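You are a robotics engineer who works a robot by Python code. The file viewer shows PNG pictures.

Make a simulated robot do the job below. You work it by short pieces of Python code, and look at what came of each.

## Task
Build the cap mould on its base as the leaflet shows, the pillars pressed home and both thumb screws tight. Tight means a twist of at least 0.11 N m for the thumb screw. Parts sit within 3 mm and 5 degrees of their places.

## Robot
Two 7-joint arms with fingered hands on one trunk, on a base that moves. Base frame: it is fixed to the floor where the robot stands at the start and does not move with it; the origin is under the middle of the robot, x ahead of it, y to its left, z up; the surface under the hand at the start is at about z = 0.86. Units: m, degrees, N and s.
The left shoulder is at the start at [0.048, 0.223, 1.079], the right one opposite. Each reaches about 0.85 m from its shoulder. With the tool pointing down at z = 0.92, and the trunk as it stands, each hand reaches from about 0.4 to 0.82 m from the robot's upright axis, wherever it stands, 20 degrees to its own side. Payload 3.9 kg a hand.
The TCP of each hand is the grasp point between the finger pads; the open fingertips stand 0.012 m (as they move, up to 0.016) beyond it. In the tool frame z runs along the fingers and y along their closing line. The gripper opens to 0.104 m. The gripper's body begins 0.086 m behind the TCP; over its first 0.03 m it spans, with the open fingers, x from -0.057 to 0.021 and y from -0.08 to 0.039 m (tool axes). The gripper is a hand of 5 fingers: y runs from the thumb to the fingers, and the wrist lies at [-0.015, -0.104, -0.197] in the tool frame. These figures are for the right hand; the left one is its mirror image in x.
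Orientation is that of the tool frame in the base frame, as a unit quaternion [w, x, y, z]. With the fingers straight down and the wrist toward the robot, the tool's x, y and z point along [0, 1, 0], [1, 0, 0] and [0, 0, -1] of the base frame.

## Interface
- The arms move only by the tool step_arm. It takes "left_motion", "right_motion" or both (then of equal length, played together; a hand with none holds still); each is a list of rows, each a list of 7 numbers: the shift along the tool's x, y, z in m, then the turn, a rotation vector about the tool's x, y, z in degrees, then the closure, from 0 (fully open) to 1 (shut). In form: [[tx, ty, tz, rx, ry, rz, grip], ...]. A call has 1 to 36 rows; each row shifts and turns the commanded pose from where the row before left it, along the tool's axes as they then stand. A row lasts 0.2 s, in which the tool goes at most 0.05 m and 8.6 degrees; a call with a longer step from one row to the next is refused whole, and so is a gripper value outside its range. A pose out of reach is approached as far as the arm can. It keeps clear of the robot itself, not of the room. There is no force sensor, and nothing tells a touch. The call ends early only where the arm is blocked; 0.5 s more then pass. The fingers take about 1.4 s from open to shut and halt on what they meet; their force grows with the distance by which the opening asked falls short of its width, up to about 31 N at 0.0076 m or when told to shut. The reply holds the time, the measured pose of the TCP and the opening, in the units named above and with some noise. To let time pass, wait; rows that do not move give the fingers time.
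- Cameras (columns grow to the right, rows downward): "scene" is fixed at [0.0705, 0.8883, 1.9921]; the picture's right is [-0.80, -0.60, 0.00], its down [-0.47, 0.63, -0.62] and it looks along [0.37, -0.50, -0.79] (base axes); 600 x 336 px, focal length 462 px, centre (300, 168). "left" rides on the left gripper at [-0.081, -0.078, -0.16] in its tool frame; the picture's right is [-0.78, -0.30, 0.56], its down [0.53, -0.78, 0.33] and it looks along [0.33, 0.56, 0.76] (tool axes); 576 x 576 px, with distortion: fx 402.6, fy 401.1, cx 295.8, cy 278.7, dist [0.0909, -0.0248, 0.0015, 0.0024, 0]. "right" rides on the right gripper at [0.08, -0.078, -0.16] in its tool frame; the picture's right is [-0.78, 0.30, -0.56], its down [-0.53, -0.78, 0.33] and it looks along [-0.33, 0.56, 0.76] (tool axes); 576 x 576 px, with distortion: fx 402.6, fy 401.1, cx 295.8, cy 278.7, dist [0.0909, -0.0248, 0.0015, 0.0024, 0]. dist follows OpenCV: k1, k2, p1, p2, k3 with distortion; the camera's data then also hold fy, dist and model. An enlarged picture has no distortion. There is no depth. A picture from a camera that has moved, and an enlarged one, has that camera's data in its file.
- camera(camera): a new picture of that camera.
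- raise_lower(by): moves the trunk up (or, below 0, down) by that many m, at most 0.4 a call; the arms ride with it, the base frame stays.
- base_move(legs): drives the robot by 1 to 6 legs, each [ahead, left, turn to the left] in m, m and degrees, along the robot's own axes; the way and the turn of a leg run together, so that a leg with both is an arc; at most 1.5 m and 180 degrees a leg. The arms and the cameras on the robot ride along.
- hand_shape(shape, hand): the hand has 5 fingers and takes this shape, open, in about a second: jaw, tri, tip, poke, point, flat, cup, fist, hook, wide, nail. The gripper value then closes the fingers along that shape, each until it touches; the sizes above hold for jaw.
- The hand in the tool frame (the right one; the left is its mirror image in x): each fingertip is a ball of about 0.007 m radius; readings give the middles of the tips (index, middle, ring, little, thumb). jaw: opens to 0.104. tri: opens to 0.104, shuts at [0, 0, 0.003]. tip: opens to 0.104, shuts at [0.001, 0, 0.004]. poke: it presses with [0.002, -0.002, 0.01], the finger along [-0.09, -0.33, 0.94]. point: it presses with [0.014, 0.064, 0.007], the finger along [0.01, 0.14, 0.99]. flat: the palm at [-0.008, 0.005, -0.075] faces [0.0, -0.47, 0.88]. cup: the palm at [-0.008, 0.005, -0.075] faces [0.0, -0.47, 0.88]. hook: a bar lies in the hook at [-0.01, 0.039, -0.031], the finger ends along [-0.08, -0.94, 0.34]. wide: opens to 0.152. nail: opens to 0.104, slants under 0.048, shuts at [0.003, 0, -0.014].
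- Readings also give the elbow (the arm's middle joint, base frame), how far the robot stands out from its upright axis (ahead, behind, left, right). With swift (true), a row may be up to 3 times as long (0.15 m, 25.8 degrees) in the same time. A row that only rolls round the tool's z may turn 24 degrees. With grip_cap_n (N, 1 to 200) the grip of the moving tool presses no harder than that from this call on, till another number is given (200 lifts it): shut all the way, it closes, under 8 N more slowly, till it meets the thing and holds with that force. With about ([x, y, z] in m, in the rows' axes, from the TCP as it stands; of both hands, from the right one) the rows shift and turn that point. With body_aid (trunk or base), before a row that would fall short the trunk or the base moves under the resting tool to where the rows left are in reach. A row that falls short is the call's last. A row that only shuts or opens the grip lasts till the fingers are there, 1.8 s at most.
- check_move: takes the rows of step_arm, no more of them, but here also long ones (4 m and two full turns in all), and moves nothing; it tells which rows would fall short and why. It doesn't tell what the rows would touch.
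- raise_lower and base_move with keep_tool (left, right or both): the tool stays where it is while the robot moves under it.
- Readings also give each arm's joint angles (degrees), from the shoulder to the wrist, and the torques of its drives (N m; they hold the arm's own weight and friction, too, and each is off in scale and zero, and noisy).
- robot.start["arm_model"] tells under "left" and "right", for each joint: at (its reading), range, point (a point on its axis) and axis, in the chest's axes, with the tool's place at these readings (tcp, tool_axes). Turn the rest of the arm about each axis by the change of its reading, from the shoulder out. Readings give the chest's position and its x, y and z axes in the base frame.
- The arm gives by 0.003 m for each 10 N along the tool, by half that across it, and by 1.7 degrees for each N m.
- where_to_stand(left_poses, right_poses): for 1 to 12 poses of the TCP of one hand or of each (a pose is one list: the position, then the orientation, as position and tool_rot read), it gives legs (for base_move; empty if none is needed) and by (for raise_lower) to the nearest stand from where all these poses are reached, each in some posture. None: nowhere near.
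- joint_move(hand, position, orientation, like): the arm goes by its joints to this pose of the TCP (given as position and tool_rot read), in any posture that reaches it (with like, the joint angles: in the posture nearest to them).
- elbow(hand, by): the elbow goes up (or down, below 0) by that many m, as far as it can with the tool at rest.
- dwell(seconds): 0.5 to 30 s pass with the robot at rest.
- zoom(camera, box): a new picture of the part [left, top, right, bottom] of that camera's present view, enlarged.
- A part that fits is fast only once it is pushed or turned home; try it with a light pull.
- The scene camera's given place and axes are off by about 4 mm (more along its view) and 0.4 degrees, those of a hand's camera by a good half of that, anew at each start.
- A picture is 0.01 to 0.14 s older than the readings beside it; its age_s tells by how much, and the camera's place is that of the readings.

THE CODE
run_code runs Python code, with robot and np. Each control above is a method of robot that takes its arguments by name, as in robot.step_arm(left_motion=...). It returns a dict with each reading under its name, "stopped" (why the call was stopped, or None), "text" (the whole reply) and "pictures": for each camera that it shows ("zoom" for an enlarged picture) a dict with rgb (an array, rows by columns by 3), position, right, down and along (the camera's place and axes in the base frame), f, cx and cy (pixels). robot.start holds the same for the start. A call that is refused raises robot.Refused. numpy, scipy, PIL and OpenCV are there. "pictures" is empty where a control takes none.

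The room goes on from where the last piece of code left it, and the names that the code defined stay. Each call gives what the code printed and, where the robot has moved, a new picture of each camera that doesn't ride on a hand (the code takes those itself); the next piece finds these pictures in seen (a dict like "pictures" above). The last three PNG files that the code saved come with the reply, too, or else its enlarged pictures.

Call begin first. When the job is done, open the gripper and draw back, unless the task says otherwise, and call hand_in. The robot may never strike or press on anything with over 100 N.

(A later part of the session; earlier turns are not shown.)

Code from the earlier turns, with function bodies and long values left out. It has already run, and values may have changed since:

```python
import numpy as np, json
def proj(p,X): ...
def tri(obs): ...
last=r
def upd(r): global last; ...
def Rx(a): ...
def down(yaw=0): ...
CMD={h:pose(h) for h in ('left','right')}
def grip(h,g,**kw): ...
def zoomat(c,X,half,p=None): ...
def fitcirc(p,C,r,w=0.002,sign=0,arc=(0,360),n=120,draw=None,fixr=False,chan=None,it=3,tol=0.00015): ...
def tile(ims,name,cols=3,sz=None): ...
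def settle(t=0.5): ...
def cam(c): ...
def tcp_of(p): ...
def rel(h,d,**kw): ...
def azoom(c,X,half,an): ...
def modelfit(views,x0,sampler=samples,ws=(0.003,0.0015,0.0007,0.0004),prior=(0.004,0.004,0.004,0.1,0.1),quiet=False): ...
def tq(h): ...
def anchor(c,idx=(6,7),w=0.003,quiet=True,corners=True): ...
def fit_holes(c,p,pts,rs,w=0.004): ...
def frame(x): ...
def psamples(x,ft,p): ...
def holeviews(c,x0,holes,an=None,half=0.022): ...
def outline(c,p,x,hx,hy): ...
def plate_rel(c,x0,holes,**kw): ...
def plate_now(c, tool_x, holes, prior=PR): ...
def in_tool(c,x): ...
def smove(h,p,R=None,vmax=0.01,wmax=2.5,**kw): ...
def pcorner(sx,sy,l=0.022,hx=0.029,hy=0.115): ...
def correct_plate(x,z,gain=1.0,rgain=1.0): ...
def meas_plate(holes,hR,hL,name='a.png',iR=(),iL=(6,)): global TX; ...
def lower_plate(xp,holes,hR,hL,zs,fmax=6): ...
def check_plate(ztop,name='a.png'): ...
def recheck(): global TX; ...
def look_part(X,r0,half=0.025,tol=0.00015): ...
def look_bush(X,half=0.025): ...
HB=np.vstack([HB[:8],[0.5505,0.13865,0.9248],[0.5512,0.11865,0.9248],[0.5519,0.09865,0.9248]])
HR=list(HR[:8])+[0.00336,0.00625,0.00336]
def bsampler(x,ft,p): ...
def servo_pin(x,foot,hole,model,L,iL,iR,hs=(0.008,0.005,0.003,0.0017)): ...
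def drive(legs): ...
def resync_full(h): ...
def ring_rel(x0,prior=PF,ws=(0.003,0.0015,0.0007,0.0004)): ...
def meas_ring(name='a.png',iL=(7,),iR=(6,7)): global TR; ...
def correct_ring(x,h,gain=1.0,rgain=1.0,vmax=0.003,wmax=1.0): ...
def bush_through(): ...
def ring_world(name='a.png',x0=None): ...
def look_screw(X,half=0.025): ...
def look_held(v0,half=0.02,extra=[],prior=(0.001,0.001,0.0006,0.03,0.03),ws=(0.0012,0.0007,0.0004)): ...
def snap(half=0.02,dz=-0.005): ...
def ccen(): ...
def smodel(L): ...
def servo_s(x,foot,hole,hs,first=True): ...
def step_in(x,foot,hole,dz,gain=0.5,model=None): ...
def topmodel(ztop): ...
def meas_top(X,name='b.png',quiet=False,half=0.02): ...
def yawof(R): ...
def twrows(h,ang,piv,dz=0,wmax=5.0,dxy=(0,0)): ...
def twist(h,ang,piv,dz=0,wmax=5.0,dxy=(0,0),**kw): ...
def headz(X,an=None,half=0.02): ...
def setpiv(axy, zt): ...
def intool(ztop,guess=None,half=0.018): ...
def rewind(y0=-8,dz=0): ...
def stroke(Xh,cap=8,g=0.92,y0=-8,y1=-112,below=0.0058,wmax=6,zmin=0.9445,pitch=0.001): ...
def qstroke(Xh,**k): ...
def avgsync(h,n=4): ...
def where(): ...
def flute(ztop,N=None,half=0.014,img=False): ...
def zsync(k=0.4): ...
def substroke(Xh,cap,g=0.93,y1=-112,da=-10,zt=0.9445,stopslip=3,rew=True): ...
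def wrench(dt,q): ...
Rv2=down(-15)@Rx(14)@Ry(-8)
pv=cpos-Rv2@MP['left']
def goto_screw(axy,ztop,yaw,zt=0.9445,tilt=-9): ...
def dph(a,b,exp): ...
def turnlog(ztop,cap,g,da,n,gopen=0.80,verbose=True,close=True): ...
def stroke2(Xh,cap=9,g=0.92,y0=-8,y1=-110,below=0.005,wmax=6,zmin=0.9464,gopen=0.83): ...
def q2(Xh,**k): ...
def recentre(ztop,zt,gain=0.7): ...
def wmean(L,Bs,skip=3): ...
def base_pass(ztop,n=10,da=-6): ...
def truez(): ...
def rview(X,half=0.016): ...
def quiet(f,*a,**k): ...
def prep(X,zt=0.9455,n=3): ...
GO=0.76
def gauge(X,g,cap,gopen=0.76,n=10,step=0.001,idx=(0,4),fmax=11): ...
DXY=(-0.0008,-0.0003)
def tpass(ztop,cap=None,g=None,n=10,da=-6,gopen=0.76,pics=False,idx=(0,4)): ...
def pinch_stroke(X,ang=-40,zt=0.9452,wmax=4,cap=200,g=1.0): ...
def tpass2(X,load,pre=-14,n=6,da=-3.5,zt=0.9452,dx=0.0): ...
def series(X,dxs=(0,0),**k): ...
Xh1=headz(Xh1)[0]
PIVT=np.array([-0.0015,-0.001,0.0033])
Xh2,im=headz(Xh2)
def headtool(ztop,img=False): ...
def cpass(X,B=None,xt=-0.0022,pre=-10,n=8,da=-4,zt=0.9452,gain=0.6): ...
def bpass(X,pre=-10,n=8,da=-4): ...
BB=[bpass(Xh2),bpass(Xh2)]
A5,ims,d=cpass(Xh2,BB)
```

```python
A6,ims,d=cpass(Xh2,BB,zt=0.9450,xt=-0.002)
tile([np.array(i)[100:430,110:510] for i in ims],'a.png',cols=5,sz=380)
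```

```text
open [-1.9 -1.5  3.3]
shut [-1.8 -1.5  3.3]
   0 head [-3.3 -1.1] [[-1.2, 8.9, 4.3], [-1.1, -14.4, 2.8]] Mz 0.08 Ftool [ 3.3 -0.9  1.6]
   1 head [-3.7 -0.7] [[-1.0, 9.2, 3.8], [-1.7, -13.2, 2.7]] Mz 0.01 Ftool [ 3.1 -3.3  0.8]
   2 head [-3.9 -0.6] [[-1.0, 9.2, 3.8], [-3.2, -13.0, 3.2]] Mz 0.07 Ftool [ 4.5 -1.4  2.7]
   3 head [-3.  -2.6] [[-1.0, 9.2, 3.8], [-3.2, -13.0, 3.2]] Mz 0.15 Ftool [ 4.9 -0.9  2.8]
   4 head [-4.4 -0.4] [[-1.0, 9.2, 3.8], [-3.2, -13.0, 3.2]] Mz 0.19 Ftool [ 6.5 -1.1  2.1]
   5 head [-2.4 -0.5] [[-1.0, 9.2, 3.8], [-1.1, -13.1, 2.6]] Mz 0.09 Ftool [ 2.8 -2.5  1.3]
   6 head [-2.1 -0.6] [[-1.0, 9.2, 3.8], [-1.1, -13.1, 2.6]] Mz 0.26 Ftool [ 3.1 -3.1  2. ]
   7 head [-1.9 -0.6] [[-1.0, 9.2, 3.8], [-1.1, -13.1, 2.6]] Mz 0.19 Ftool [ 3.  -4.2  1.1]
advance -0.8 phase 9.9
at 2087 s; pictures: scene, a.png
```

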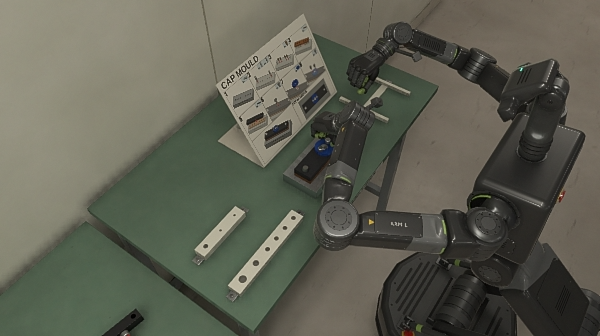

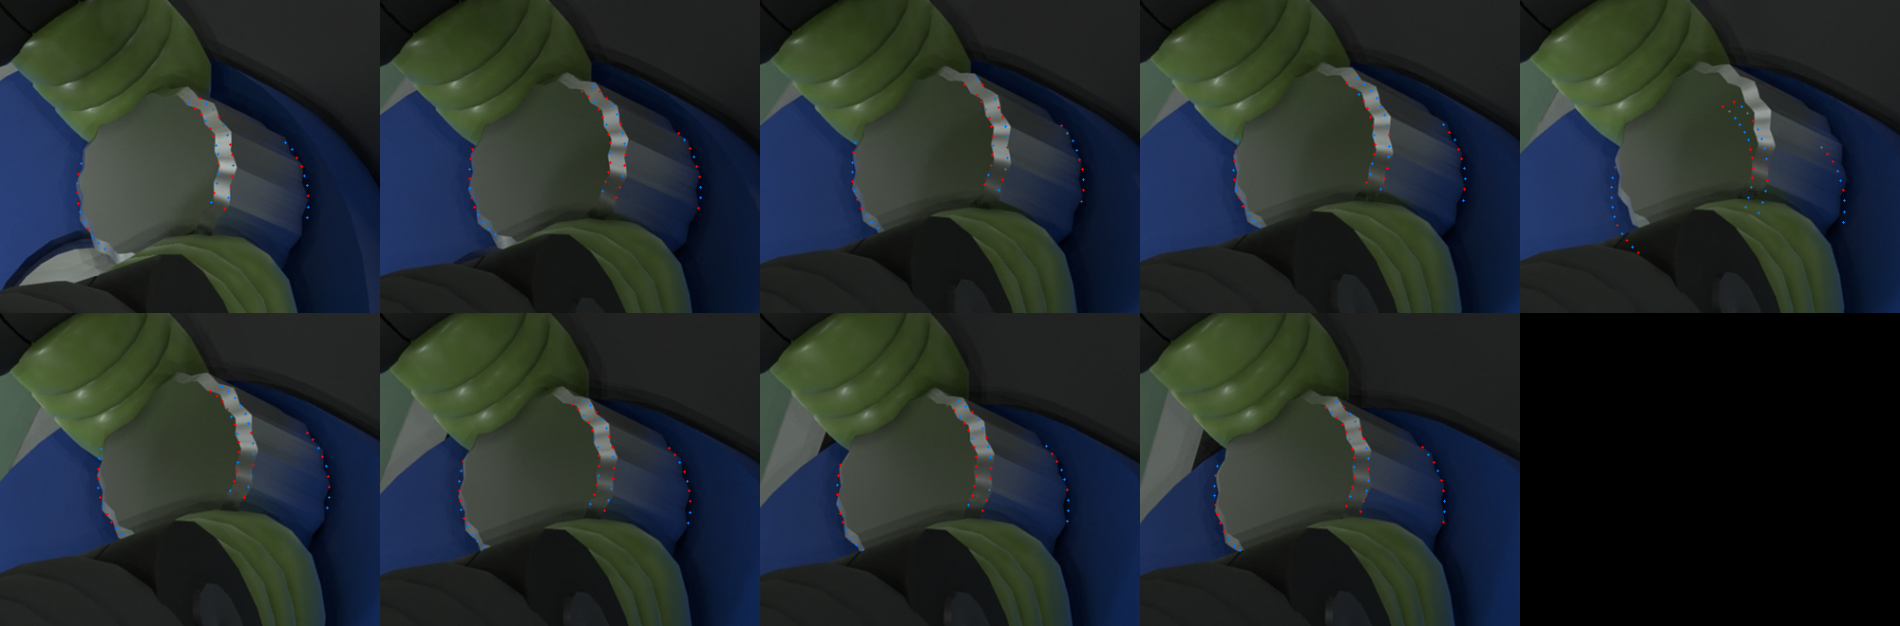

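```python
PH2=flute(Xh2[2],16); print(PH2)
smove('left',CMD['left'][0]+[0,0,0.018],vmax=0.004)
R=down(-8)@Rx(-2)
smove('left',np.array([0.5508,0.1385,0.9635])-R@PIVT,R,vmax=0.006); settle(); print(truez())
Xh1=headz(Xh1)[0]; print(Xh1); off,_=intool(Xh1[2])
rel('left',np.r_[off*0.7,0.9490-(CMD['left'][0]+R@PIVT)[2]],step=0.002,quiet=True); settle()
ims=[]
for i in range(7):
    z0=Xh1[2]; d,im=pinch_stroke(Xh1,ang=-50,zt=0.9458,wmax=5,cap=14); Xh1,imr=headz(Xh1); print('   head',Xh1,round((Xh1[2]-z0)*1000,3)); ims.append(im)
    if Xh1[2]<0.9488 and z0-Xh1[2]<0.00004: break
tile([np.array(i)[100:430,110:510] for i in ims]+[imr],'a.png',cols=4,sz=420)
```

```text
[(9.9, 0.14), (10.6, 0.16)]
[0.5504 0.1389 0.9627]
[0.5506 0.1383 0.949 ]
axis - grip centre, world mm [ 0.59 -0.68]
advance -3.4 [-3.3 -3.4] phase 17.8 Mz 0.05 F [-0.6  1.9  1.6] tips [[-1.2, 9.5, 4.2], [0.4, -14.6, 2.7]] [[-0.7, 11.8, 4.0], [0.4, -14.6, 2.7]]
   head [0.5506 0.1383 0.9488] -0.211
advance -1.2 [-1.1 -1.3] phase 16.8 Mz 0.02 F [-1.8  1.1 -1.5] tips [[-2.1, 10.4, 3.9], [-0.4, -14.0, 2.7]] [[-2.1, 10.4, 3.9], [-1.4, -13.8, 3.1]]
   head [0.5507 0.1383 0.9487] -0.11
advance -16.0 [-16.3 -15.6] phase 0.8 Mz 0.13 F [-0.7  4.  -0.2] tips [[-1.4, 10.7, 3.9], [-0.3, -12.6, 2.7]] [[-1.4, 10.7, 3.9], [-0.4, -13.7, 3.4]]
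   head [0.5506 0.1383 0.9486] -0.088
advance -7.3 [-18.5   3.2] phase 4.9 Mz 0.14 F [-1.9  0.9 -2. ] tips [[-0.4, 11.5, 3.3], [0.0, -12.8, 2.7]] [[-0.4, 11.5, 3.3], [-2.4, -12.8, 2.8]]
   head [0.5506 0.1383 0.9485] -0.04
at 2142 s; pictures: scene, a.png
```

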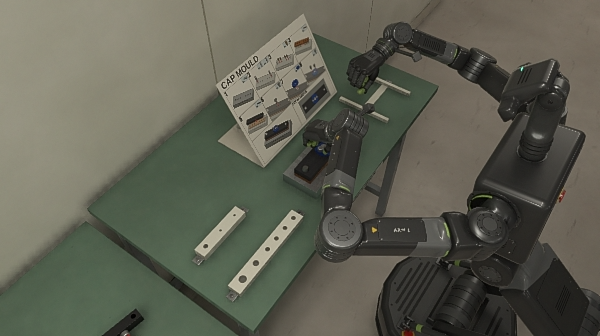

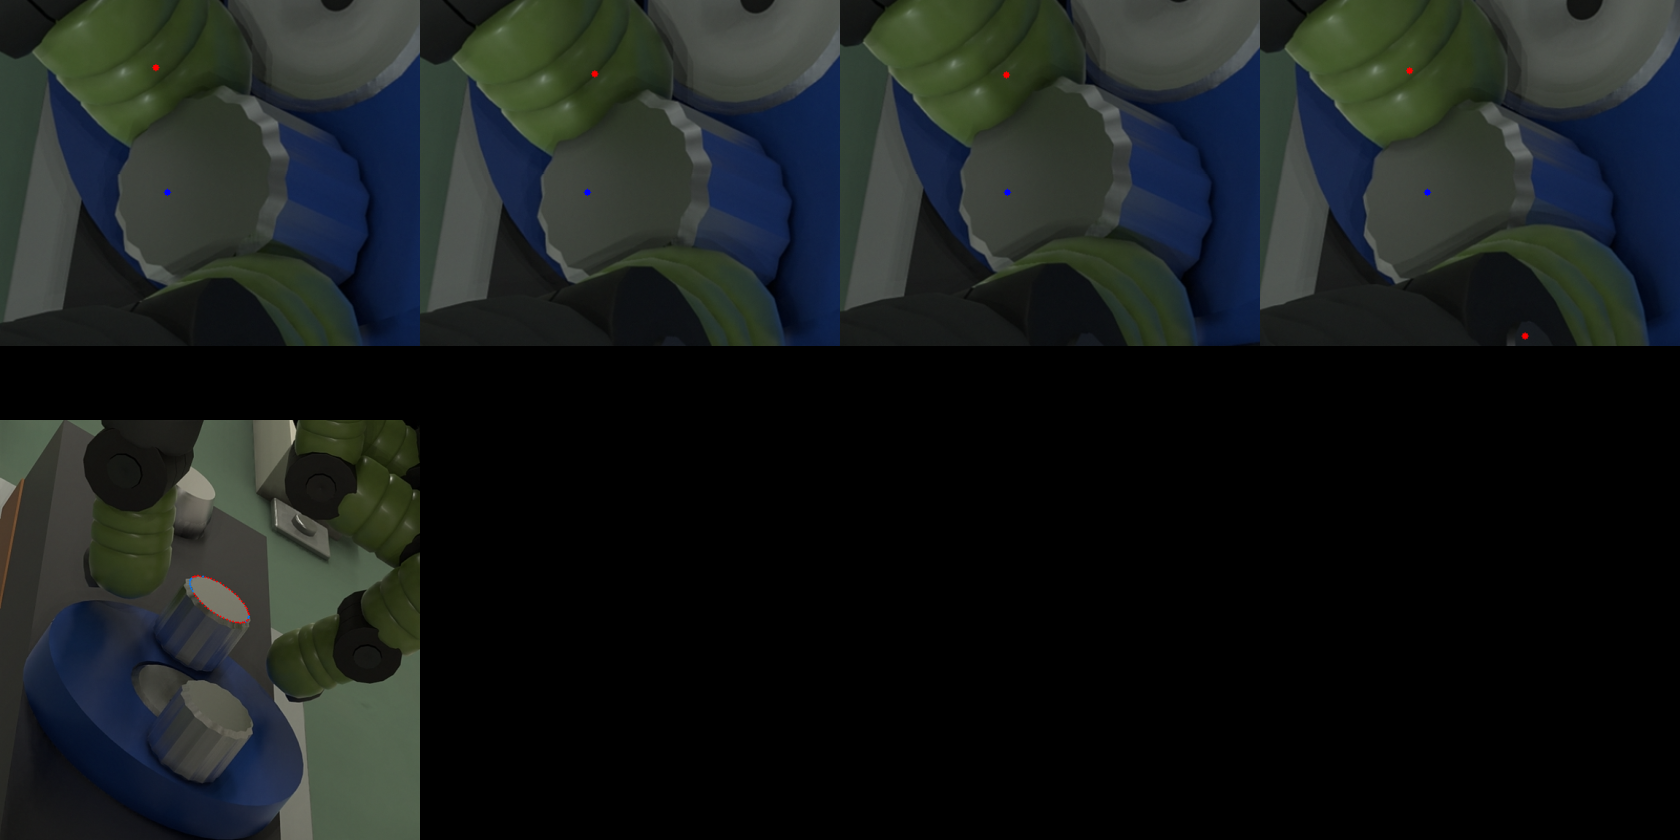

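```python
print(last['left_joint angles'])
BB1=[bpass(Xh1),bpass(Xh1)]
A7,ims,d=cpass(Xh1,BB1,zt=0.9450,xt=-0.002)
A8,ims2,d=cpass(Xh1,BB1,zt=0.9450,xt=-0.002)
tile([np.array(i)[100:430,110:510] for i in ims+ims2],'a.png',cols=6,sz=320)
```

```text
[106.0, 44.4, -87.6, 109.6, 64.8, -74.0, 61.3]
open [-0.9 -1.   3.3]
shut [-1.4 -0.5  3.3]
   0 head [-2.6 -0.7] [[-0.8, 9.0, 2.7], [-2.1, -14.2, 2.1]] Mz 0.07 Ftool [ 3.9 -1.4  1.8]
   1 head [-2.4 -0.8] [[-0.8, 9.0, 2.7], [-2.1, -14.2, 2.1]] Mz -0.11 Ftool [ 4.6 -0.3  1.7]
   2 head [-1.5 -0.7] [[-0.8, 9.0, 2.7], [-2.1, -14.2, 2.1]] Mz 0.09 Ftool [ 3.4 -3.4  0.8]
   3 head [-2.  -0.6] [[-0.8, 9.0, 2.7], [-2.6, -12.7, 1.9]] Mz 0.09 Ftool [ 3.2 -2.1  1.8]
   4 head [-1.9 -0.7] [[-0.8, 9.0, 2.7], [-2.6, -12.7, 1.9]] Mz 0.16 Ftool [ 2.5 -2.2  1.8]
   5 head [-1.9 -0.5] [[-0.8, 9.0, 2.7], [-2.6, -12.7, 1.9]] Mz 0.12 Ftool [ 2.4 -1.7  2.1]
   6 head [-1.5 -0.5] [[-0.8, 9.0, 2.7], [-2.3, -12.9, 2.3]] Mz 0.12 Ftool [ 2.2 -0.   2.6]
   7 head [-1.4 -0.5] [[-0.8, 9.0, 2.7], [-2.3, -12.9, 2.3]] Mz 0.21 Ftool [ 1.  -1.6  1.8]
advance -14.2 phase 12.9
open [-1.3 -1.1  3.3]
shut [-1.3 -1.   3.3]
   0 head [-2.3 -0.7] [[-0.5, 9.9, 3.9], [-3.7, -13.2, 1.7]] Mz 0.08 Ftool [-0.4  1.4  0.7]
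   1 head [-2.8 -0.7] [[-0.5, 9.9, 3.9], [-3.7, -13.2, 1.7]] Mz -0.07 Ftool [ 1.  -0.2  2.1]
   2 head [-2.5 -0.5] [[-0.5, 9.9, 3.9], [-3.7, -13.2, 1.7]] Mz 0.17 Ftool [ 2.7 -3.2  1.1]
   3 head [-2.3 -0.6] [[-0.5, 9.9, 3.9], [-3.7, -13.2, 1.7]] Mz 0.21 Ftool [ 3.1 -2.2  2.1]
   4 head [-2.  -0.6] [[-0.5, 9.9, 3.9], [-2.0, -13.5, 2.4]] Mz 0.26 Ftool [ 1.6 -0.9  2. ]
   5 head [-1.7 -0.4] [[-0.5, 9.9, 3.9], [-2.0, -13.5, 2.4]] Mz 0.24 Ftool [ 2.2 -0.7  3.2]
   6 head [-1.7 -0.3] [[-0.5, 9.9, 3.9], [-2.0, -13.5, 2.4]] Mz 0.20 Ftool [ 1.2 -1.2  1.6]
   7 head [-1.5 -0.4] [[-0.5, 9.9, 3.9], [-0.9, -13.1, 1.5]] Mz 0.22 Ftool [ 2.3 -1.5  1.9]
advance -3.1 phase 9.7
at 2204 s; pictures: scene, a.png
```

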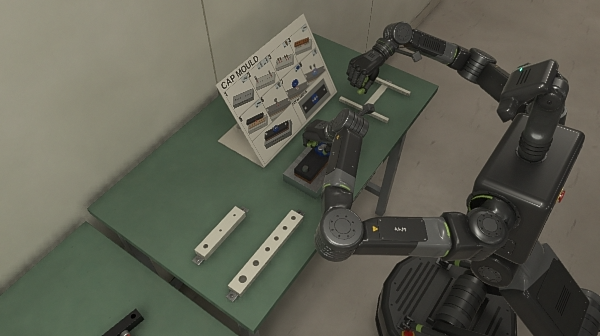

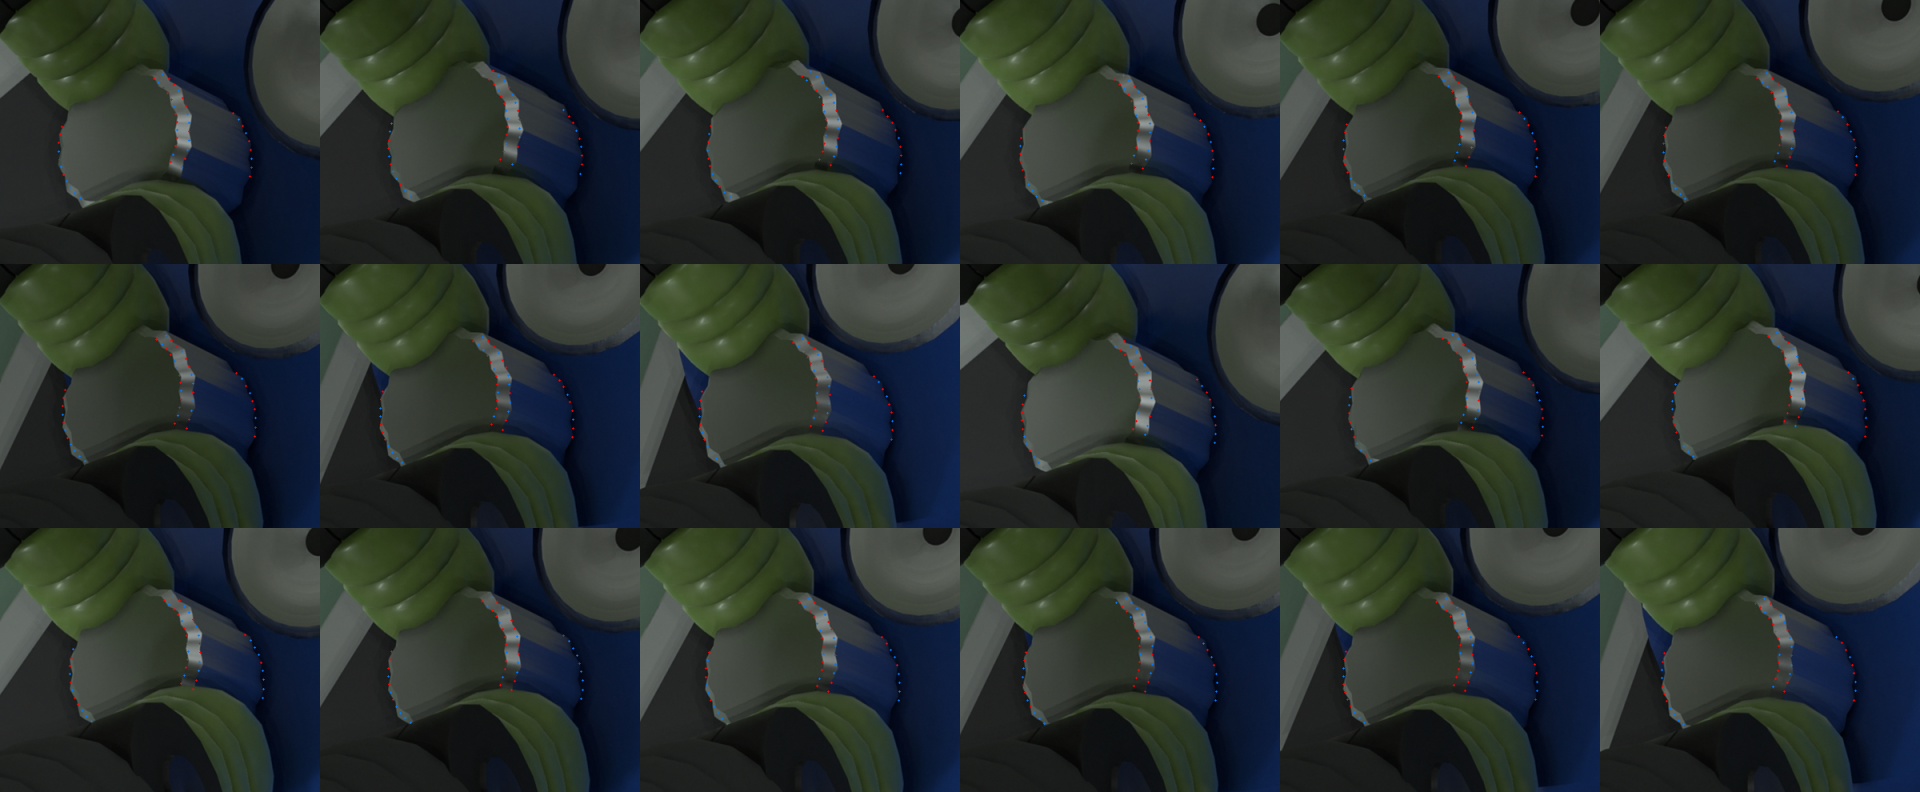

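```python
A9,ims,d=cpass(Xh1,BB1,zt=0.9450,xt=-0.002)
PH1=flute(Xh1[2],16); Xh1=headz(Xh1)[0]; print(PH1,Xh1)
smove('left',CMD['left'][0]+[0,0,0.018],vmax=0.004)
upd(robot.elbow(hand='left',by=-0.02)); settle(); zsync(0.5)
R=down(-12)@Rx(-2)
smove('left',np.array([0.5522,0.0985,0.9635])-R@PIVT,R,vmax=0.006); settle(); print(truez())
Xh2=headz(Xh2)[0]; print(Xh2); off,_=intool(Xh2[2])
rel('left',np.r_[off*0.7,0.9490-(CMD['left'][0]+R@PIVT)[2]],step=0.002,quiet=True); settle()
print('second screw flutes',PH2,'now',flute(Xh2[2],16))
BB2=[bpass(Xh2),bpass(Xh2)]
A10,ims2,d=cpass(Xh2,BB2,zt=0.9450,xt=-0.002)
tile([np.array(i)[100:430,110:510] for i in ims+ims2],'a.png',cols=6,sz=320)
```

```text
open [-1.2 -1.   3.3]
shut [-1.2 -0.4  3.3]
   0 head [-2.2 -0.4] [[-1.3, 9.3, 3.8], [-2.3, -13.3, 2.8]] Mz 0.06 Ftool [-0.  -2.5  1.5]
   1 head [-2.5 -0.2] [[-1.3, 9.3, 3.8], [-3.3, -13.1, 2.8]] Mz 0.04 Ftool [ 0.8 -1.9  1.4]
   2 head [-2.7  0.2] [[-1.2, 10.7, 3.7], [-2.9, -12.4, 1.1]] Mz 0.16 Ftool [ 0.8 -3.   1. ]
   3 head [-3.1  0.1] [[-1.2, 10.7, 3.7], [-2.9, -12.4, 1.1]] Mz 0.12 Ftool [ 3.  -2.3  2.6]
   4 head [-1.4  1.1] [[-2.6, 2.1, 0.9], [7.0, 9.1, -6.6]] Mz -0.00 Ftool [ 8.8 15.3  4.8]
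slipping off
advance -2.3 phase 7.4
[(7.3, 0.14), (7.9, 0.15)] [0.5502 0.1383 0.9485]
[0.552  0.0994 0.9636]
[0.5515 0.0988 0.9484]
axis - grip centre, world mm [-0.28 -0.86]
second screw flutes [(9.9, 0.14), (10.6, 0.16)] now [(10.0, 0.14), (10.6, 0.15)]
open [-1.2 -1.6  3.3]
shut [-1.5 -0.9  3.3]
   0 head [-2.3 -0.6] [[0.1, 10.2, 4.1], [-2.8, -12.3, 2.7]] Mz 0.12 Ftool [ 0.8 -2.9  0.4]
   1 head [-2.9  0.1] [[0.1, 10.2, 4.1], [-0.5, -13.5, 2.7]] Mz 0.06 Ftool [ 2.4 -1.7  0.6]
   2 head [-3.3 -0. ] [[0.1, 10.2, 4.1], [-0.5, -13.5, 2.7]] Mz 0.07 Ftool [ 3.4 -3.1 -0.3]
   3 head [-3.4 -0.1] [[0.1, 10.2, 4.1], [-1.2, -13.9, 2.9]] Mz 0.27 Ftool [ 5.4 -1.5  0.2]
   4 head [-4.   0.2] [[0.1, 10.2, 4.1], [-2.2, -11.6, 2.7]] Mz 0.23 Ftool [ 5.5 -1.5 -0. ]
   5 head [-1.6  0.2] [[-0.6, 11.2, 3.9], [-1.2, -11.9, 2.6]] Mz 0.17 Ftool [ 3.3 -3.5 -1.7]
   6 head [-1.5  0.4] [[-0.6, 11.2, 3.9], [-1.2, -11.9, 2.6]] Mz 0.22 Ftool [ 3.2 -0.7  0.6]
   7 head [-1.7  0.3] [[-0.6, 11.2, 3.9], [-2.1, -12.1, 3.3]] Mz 0.27 Ftool [ 3.6 -2.  -0.9]
advance -0.8 phase 9.5
at 2265 s; pictures: scene, a.png
```

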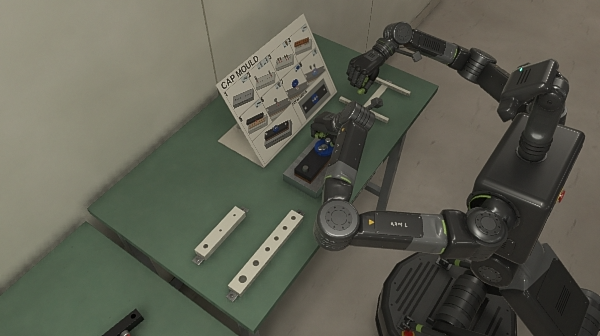

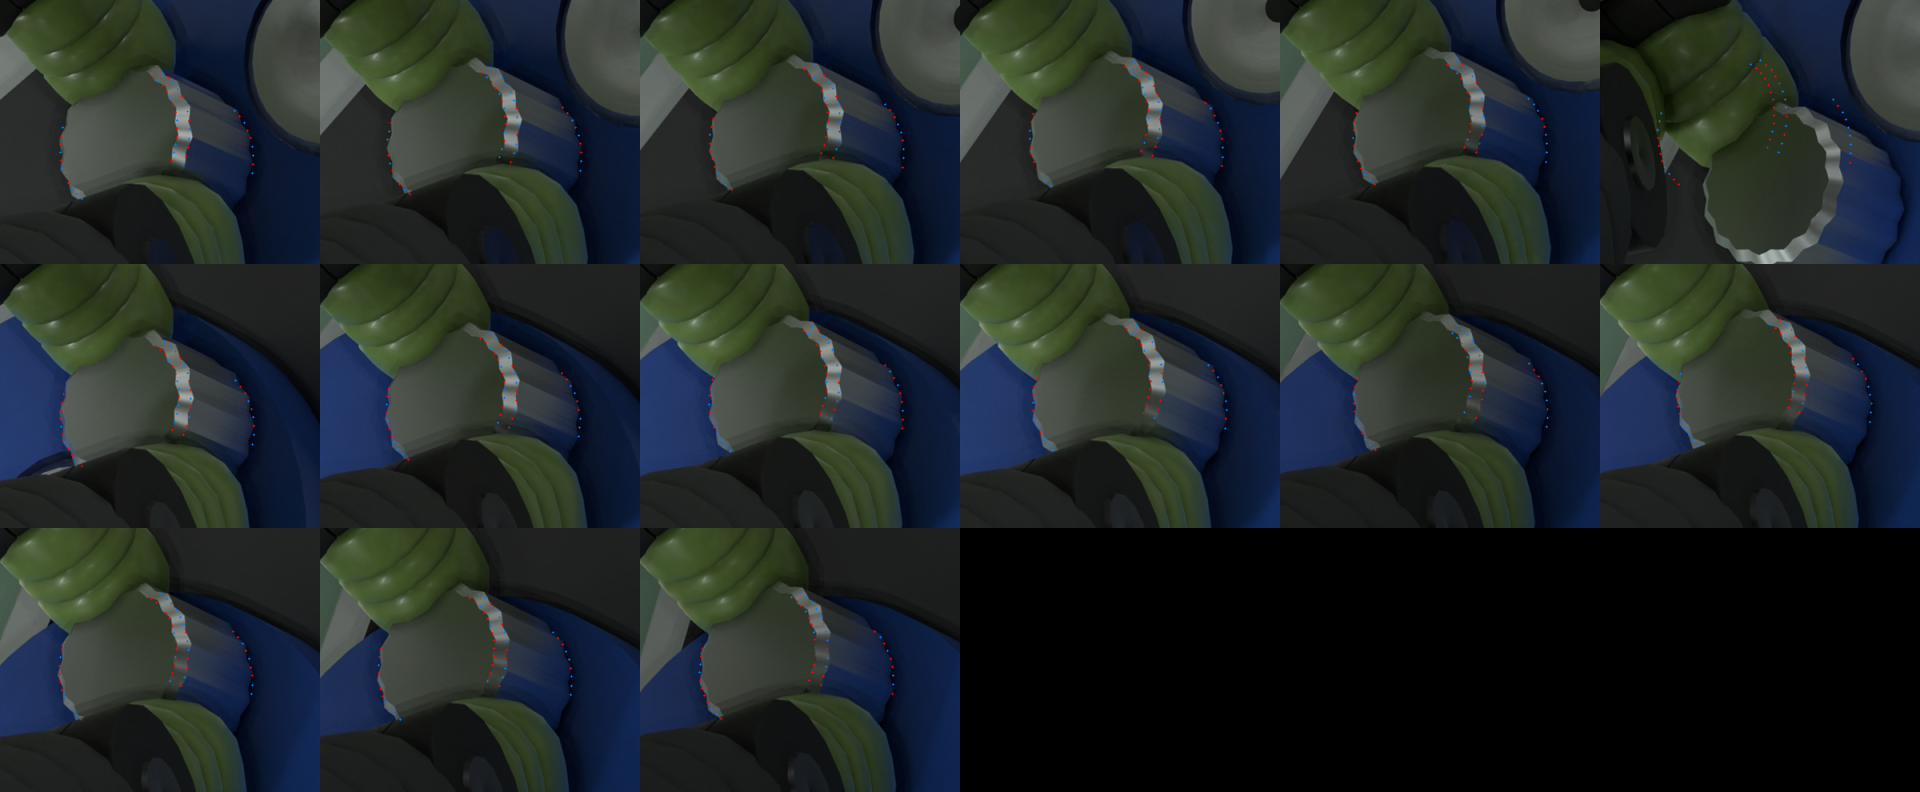

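```python
PH2=flute(Xh2[2],16)
smove('left',CMD['left'][0]+[0,0,0.018],vmax=0.004)
R=down(-8)@Rx(-2)
smove('left',np.array([0.5503,0.1385,0.9635])-R@PIVT,R,vmax=0.006); settle(); print(truez())
Xh1=headz(Xh1)[0]; print(Xh1); off,_=intool(Xh1[2])
rel('left',np.r_[off*0.7,0.9490-(CMD['left'][0]+R@PIVT)[2]],step=0.002,quiet=True); settle()
print('first screw flutes',PH1,'now',flute(Xh1[2],16))
BB3=[bpass(Xh1),bpass(Xh1)]
A11,ims,d=cpass(Xh1,BB3,zt=0.9450,xt=-0.0017,gain=0.8)
tile([np.array(i)[100:430,110:510] for i in ims],'a.png',cols=5,sz=380)
```

```text
[0.5495 0.1401 0.9626]
[0.5502 0.1383 0.9486]
axis - grip centre, world mm [ 0.95 -1.46]
first screw flutes [(7.3, 0.14), (7.9, 0.15)] now [(7.4, 0.15), (7.7, 0.13)]
open [-1.6 -0.8  3.3]
shut [-1.5 -0.6  3.3]
   0 head [-2.6 -0.9] [[-1.5, 9.7, 2.9], [-3.1, -13.3, 2.0]] Mz 0.06 Ftool [ 2.  -2.  -1.3]
   1 head [-2.7 -0.5] [[-0.7, 9.8, 5.0], [-3.1, -13.3, 2.0]] Mz -0.01 Ftool [ 3.3 -1.2  1.5]
   2 head [-2.5 -0.3] [[-0.7, 9.8, 5.0], [-3.1, -13.3, 2.0]] Mz 0.14 Ftool [ 4.8 -1.4 -1.1]
   3 head [-2.9 -0.2] [[-0.7, 9.8, 5.0], [-3.1, -13.3, 2.0]] Mz 0.24 Ftool [ 5.2 -0.6  0.4]
   4 head [-2.7  3.6] [[-1.4, 3.1, 1.0], [6.5, 8.4, -6.8]] Mz -0.05 Ftool [11.9 16.7  5.9]
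slipping off
advance -0.8 phase 6.9
at 2313 s; pictures: scene, a.png
```

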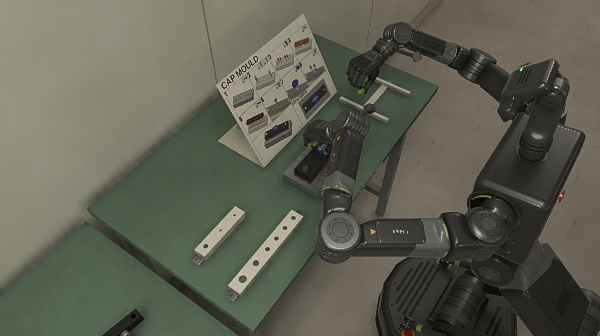

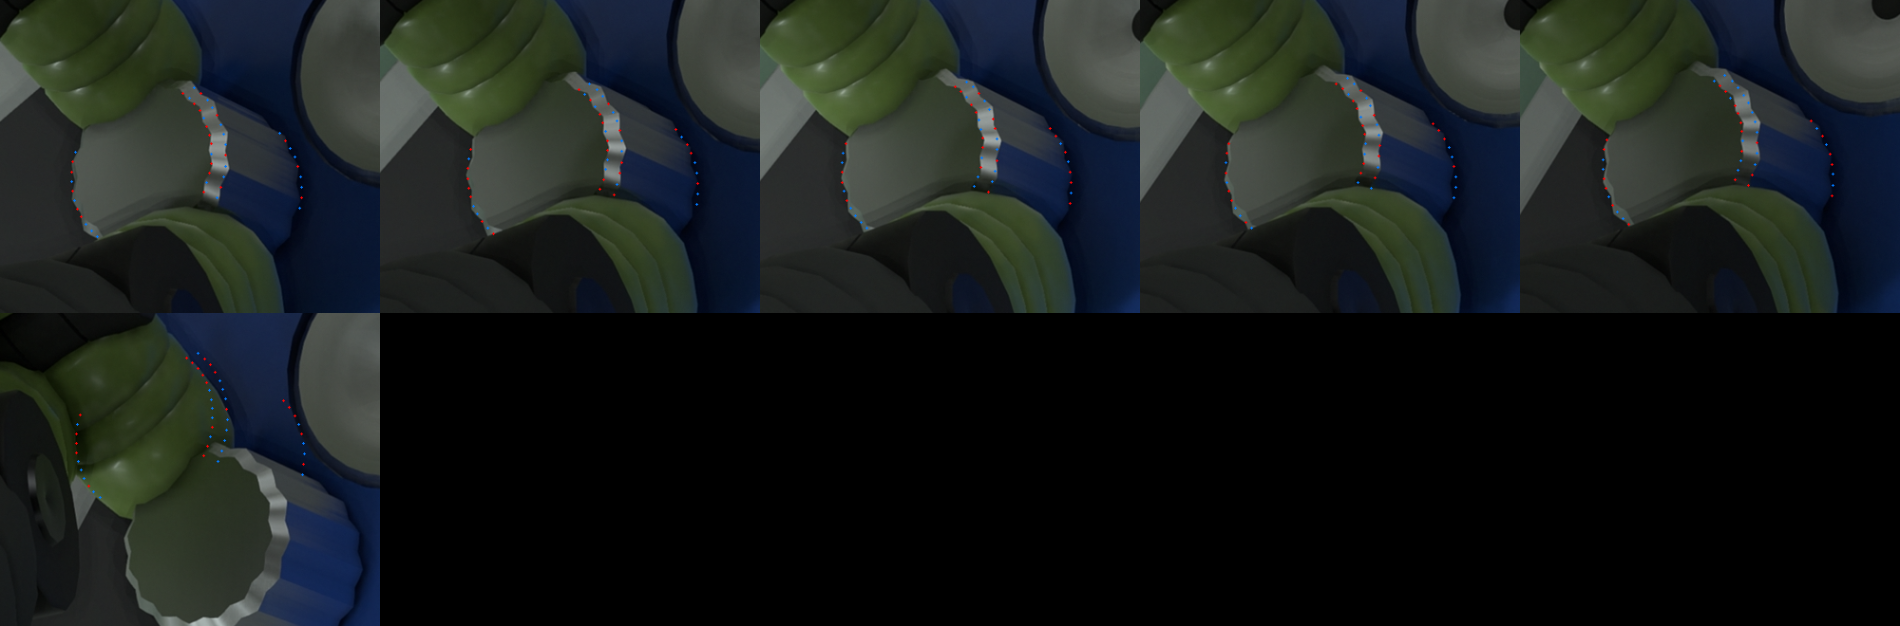

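```python
smove('left',CMD['left'][0]+[0,0,0.03],vmax=0.005); zsync(0.7)
smove('left',pv,Rv2,vmax=0.01,wmax=3); settle()
x=ring_world('a.png'); xp=check_plate(0.9248,'b.png')
aL=anchor('left',[6,7],quiet=False); aR=anchor('right',[6,7],quiet=False)
print('heads',meas_top(np.array([0.5502,0.1383,0.9486]),name=None)[0][:3],meas_top(np.array([0.5515,0.0985,0.9486]),name=None)[0][:3])
pl=cam('left'); pr=cam('right')
tile([zoomat('left',np.array([0.551,0.1185,0.92]),0.13,pl)['rgb'],zoomat('right',np.array([0.551,0.10,0.91]),0.10,pr)['rgb']],'c.png',sz=800)
```

```text
ring off [-0.41 -0.1  -0.62] tilt [ 0.2  -0.02] yaw err 0.10 holes off [-0.45 -0.12] [-0.38 -0.09]
anchor left [6, 7] 2 lines [-0.78  0.43 -0.18] [-0.07  0.04 -0.01] res 4.2
anchor right [6, 7] 6 lines [1.44 0.45 0.96] [ 0.01 -0.    0.01] res 1.4
fit [0.5508 0.1183 0.9249] tilt deg [-0.   -0.01  1.83] inl [1.0, 1.0, 1.0, 1.0, 1.0, 0.94, 1.0]
off mm [-0.48 -0.2   0.08]
anchor left [6, 7] 2 lines [-0.78  0.43 -0.18] [-0.07  0.04 -0.01] res 4.1
anchor right [6, 7] 6 lines [1.44 0.45 0.96] [ 0.01 -0.    0.01] res 1.5
fit [0.5504 0.1386 0.9485] tilt deg [0.27 0.5 ] inl [0.27, 0.92]
fit [0.5515 0.0982 0.9487] tilt deg [0.79 0.24] inl [0.66, 0.89]
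heads [0.5504 0.1386 0.9485] [0.5515 0.0982 0.9487]
at 2318 s; pictures: scene, a.png, b.png, c.png
```

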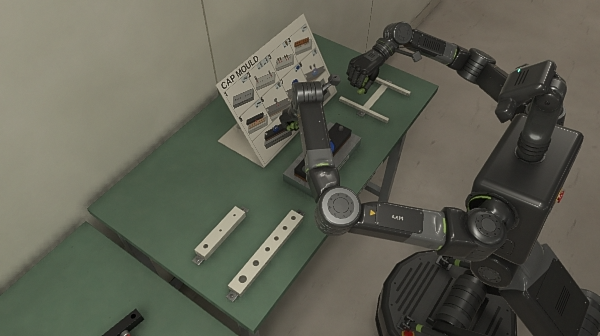

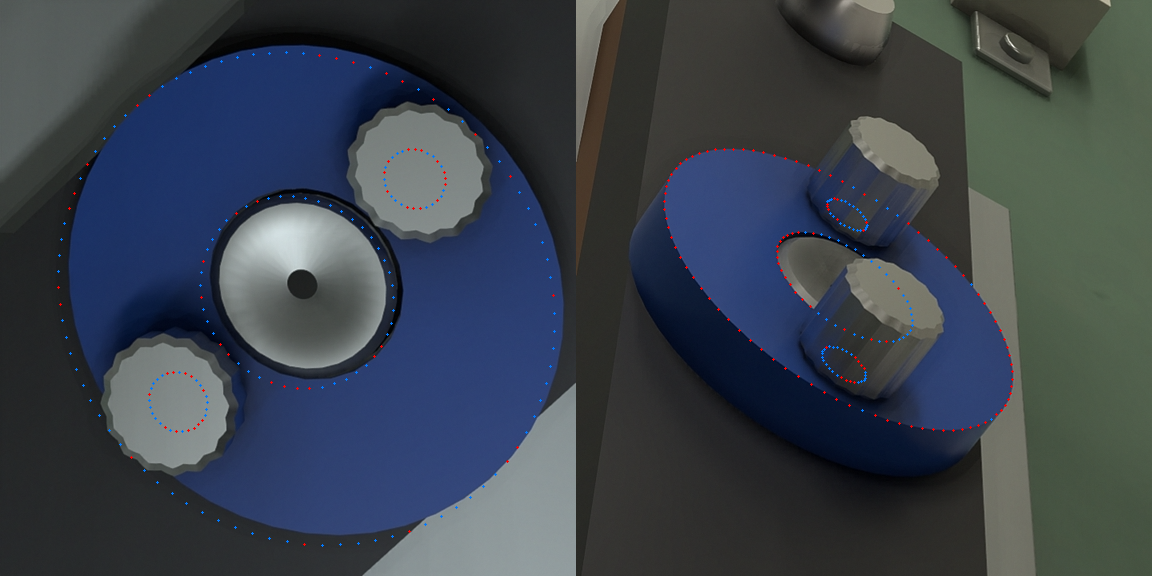

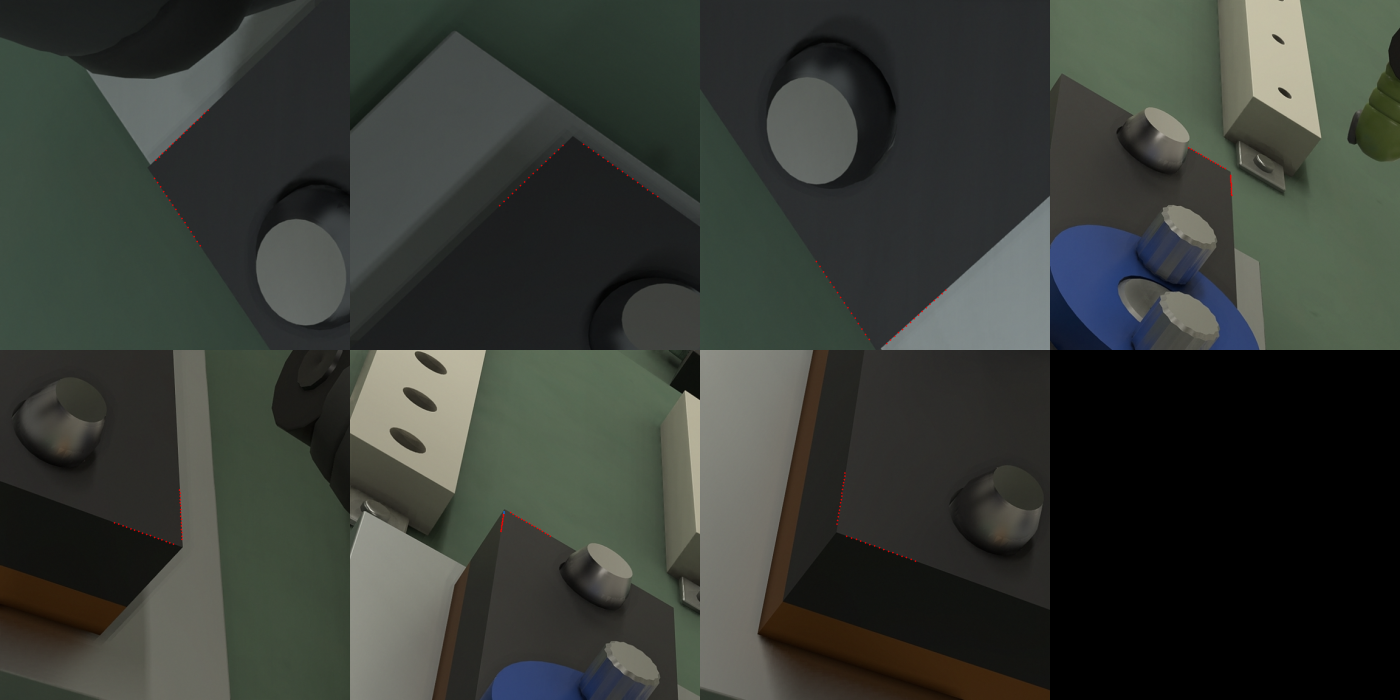

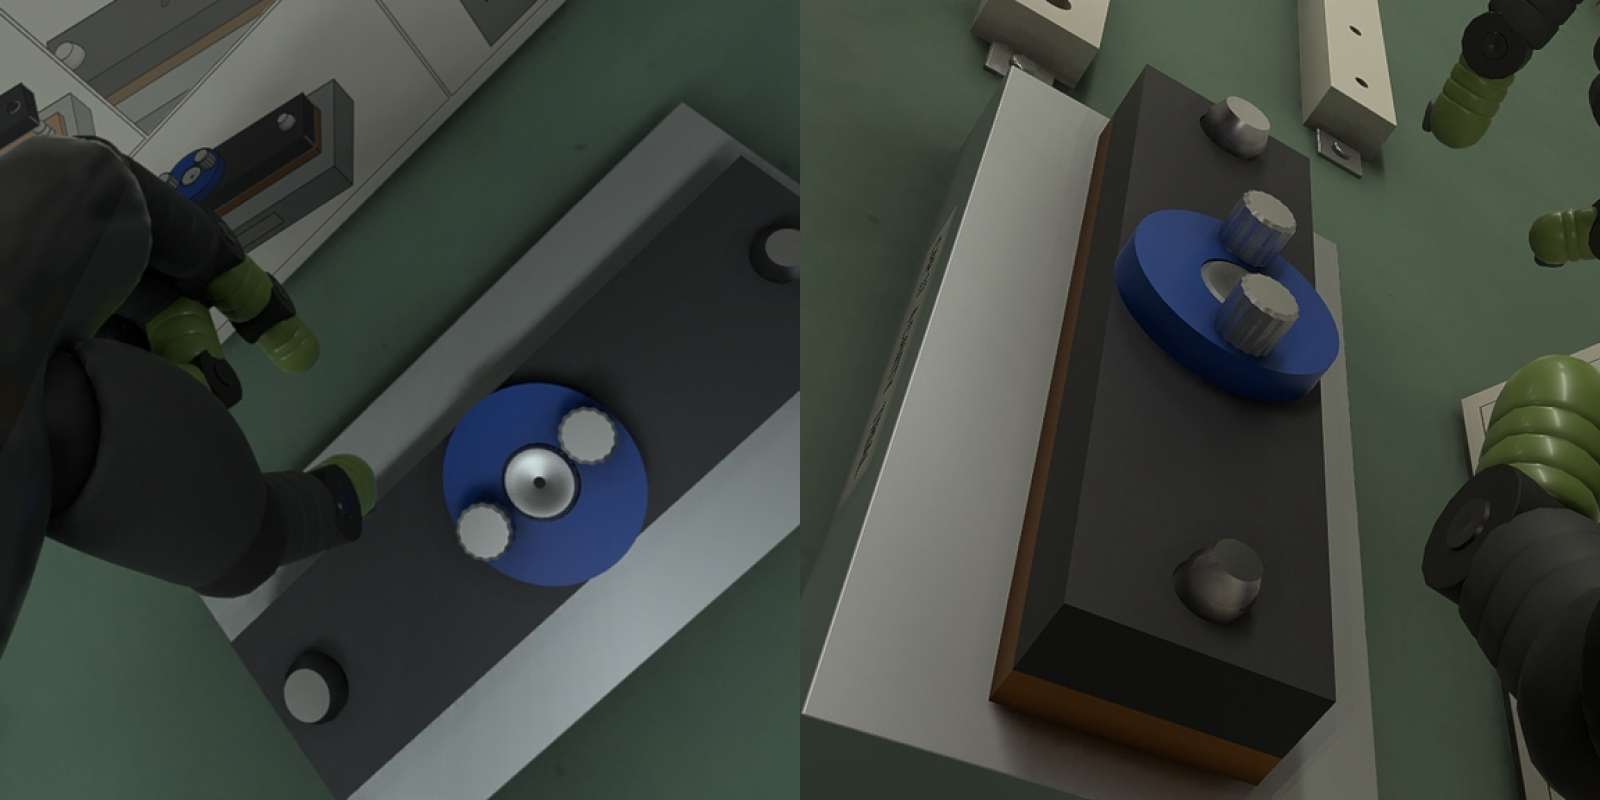

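```python
smove('left',np.array([0.575,0.19,1.02]),down(-15),vmax=0.01,wmax=3); settle()
aL=anchor('left',[],quiet=False); aR=anchor('right',[],quiet=False); ims=[]
for i in (6,7):
    obs=[]
    for c,an in (('left',aL),('right',aR)):
        z=azoom(c,HB[i],0.02,an); d=np.array(z['rgb']).copy(); C,r,inl=fitcirc(z,HB[i],HR[i],0.002,tol=0.0002,draw=d); print(i,c,((C-HB[i])*1000).round(2),round(r*1000,2),round(HR[i]*1000,2),inl); obs.append((z,*proj(z,C)[0])); ims.append(d)
    P,e=tri(obs); print('  pillar',i,P,'off mm',((P-HB[i])*1000).round(2),e)
tile(ims,'a.png',cols=4,sz=420)
```

```text
anchor left [] 2 lines [-0.32  0.54 -0.25] [-0.02 -0.01  0.01] res 0.3
anchor right [] 7 lines [0.95 0.34 0.81] [-0.    0.06 -0.01] res 0.6
6 left [-0.32  0.18  0.  ] 7.46 7.5 1.0
6 right [-0.07 -0.06  0.  ] 7.5 7.5 0.9833333333333333
  pillar 6 [0.548  0.2166 0.9348] off mm [-0.14  0.23 -0.15] [0.0001, 0.0001]
Traceback (most recent call last):
  File "code218", line 6, in <module>
    z=azoom(c,HB[i],0.02,an); d=np.array(z['rgb']).copy(); C,r,inl=fitcirc(z,HB[i],HR[i],0.002,tol=0.0002,draw=d); print(i,c,((C-HB[i])*1000).round(2),round(r*1000,2),round(HR[i]*1000,2),inl); obs.append((z,*proj(z,C)[0])); ims.append(d)
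  File "code28", line 19, in azoom
    z=zoomat(c,X,half,an[1]); return fix(z,c,an[0])
                                     ~~~^^^^^^^^^^^
  File "code11", line 7, in fix
    q=dict(p); raw=p.get('raw',(np.array(p['position'],float),camR(p)))
TypeError: 'NoneType' object is not iterable
at 2321 s; pictures: scene, 8608_zoom.png, 8609_zoom.png, 8610_zoom.png
```

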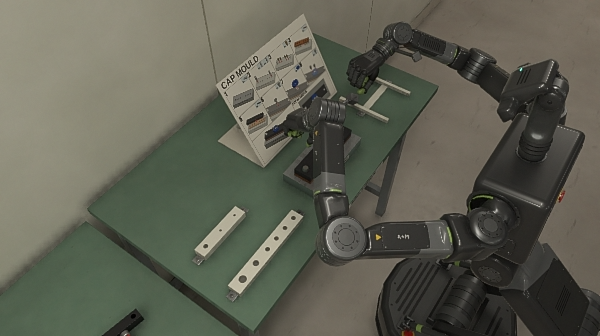

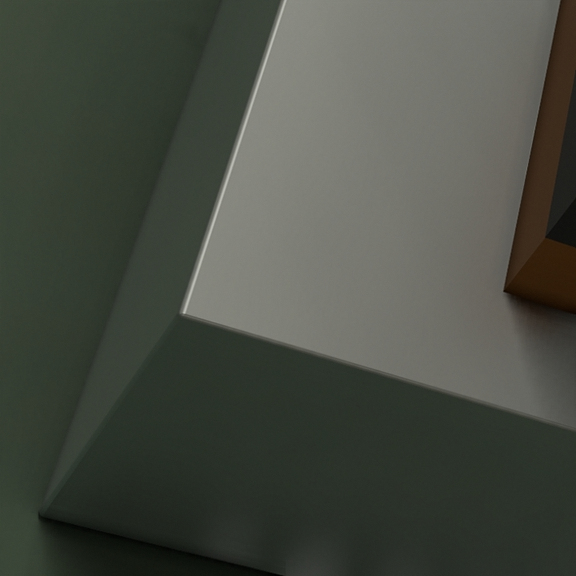

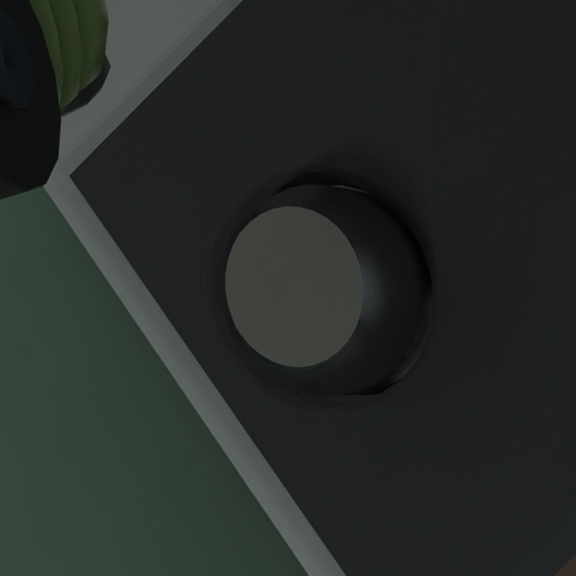

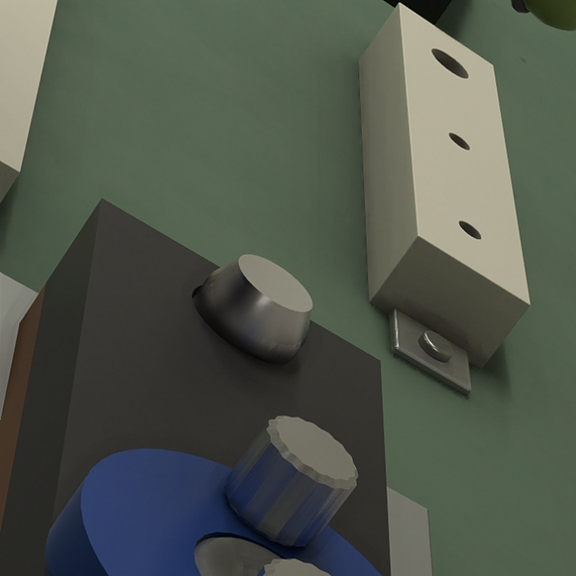

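```python
smove('left',np.array([0.565,0.125,1.02]),down(-15),vmax=0.01,wmax=3); settle()
aL=anchor('left',[],quiet=False); aR=anchor('right',[],quiet=False); ims=[]
for i in (7,):
    obs=[]
    for c,an in (('left',aL),('right',aR)):
        z=azoom(c,HB[i],0.02,an); d=np.array(z['rgb']).copy(); C,r,inl=fitcirc(z,HB[i],HR[i],0.002,tol=0.0002,draw=d); print(i,c,((C-HB[i])*1000).round(2),round(r*1000,2),round(HR[i]*1000,2),inl); obs.append((z,*proj(z,C)[0])); ims.append(d)
    P,e=tri(obs); print('  pillar',i,P,'off mm',((P-HB[i])*1000).round(2),e)
tile(ims,'a.png',cols=2,sz=500)
```

```text
anchor left [] 1 lines [-0.03  0.04  0.02] [-0. -0.  0.] res 0.0
anchor right [] 7 lines [0.96 0.26 0.87] [ 0.    0.05 -0.01] res 0.6
7 left [ 0.01 -0.03  0.  ] 5.51 5.5 1.0
7 right [-0.26  0.02  0.  ] 5.49 5.5 1.0
  pillar 7 [0.5544 0.0205 0.935 ] off mm [-0.14  0.01  0.05] [0.0001, 0.0001]
at 2324 s; pictures: scene, a.png
```

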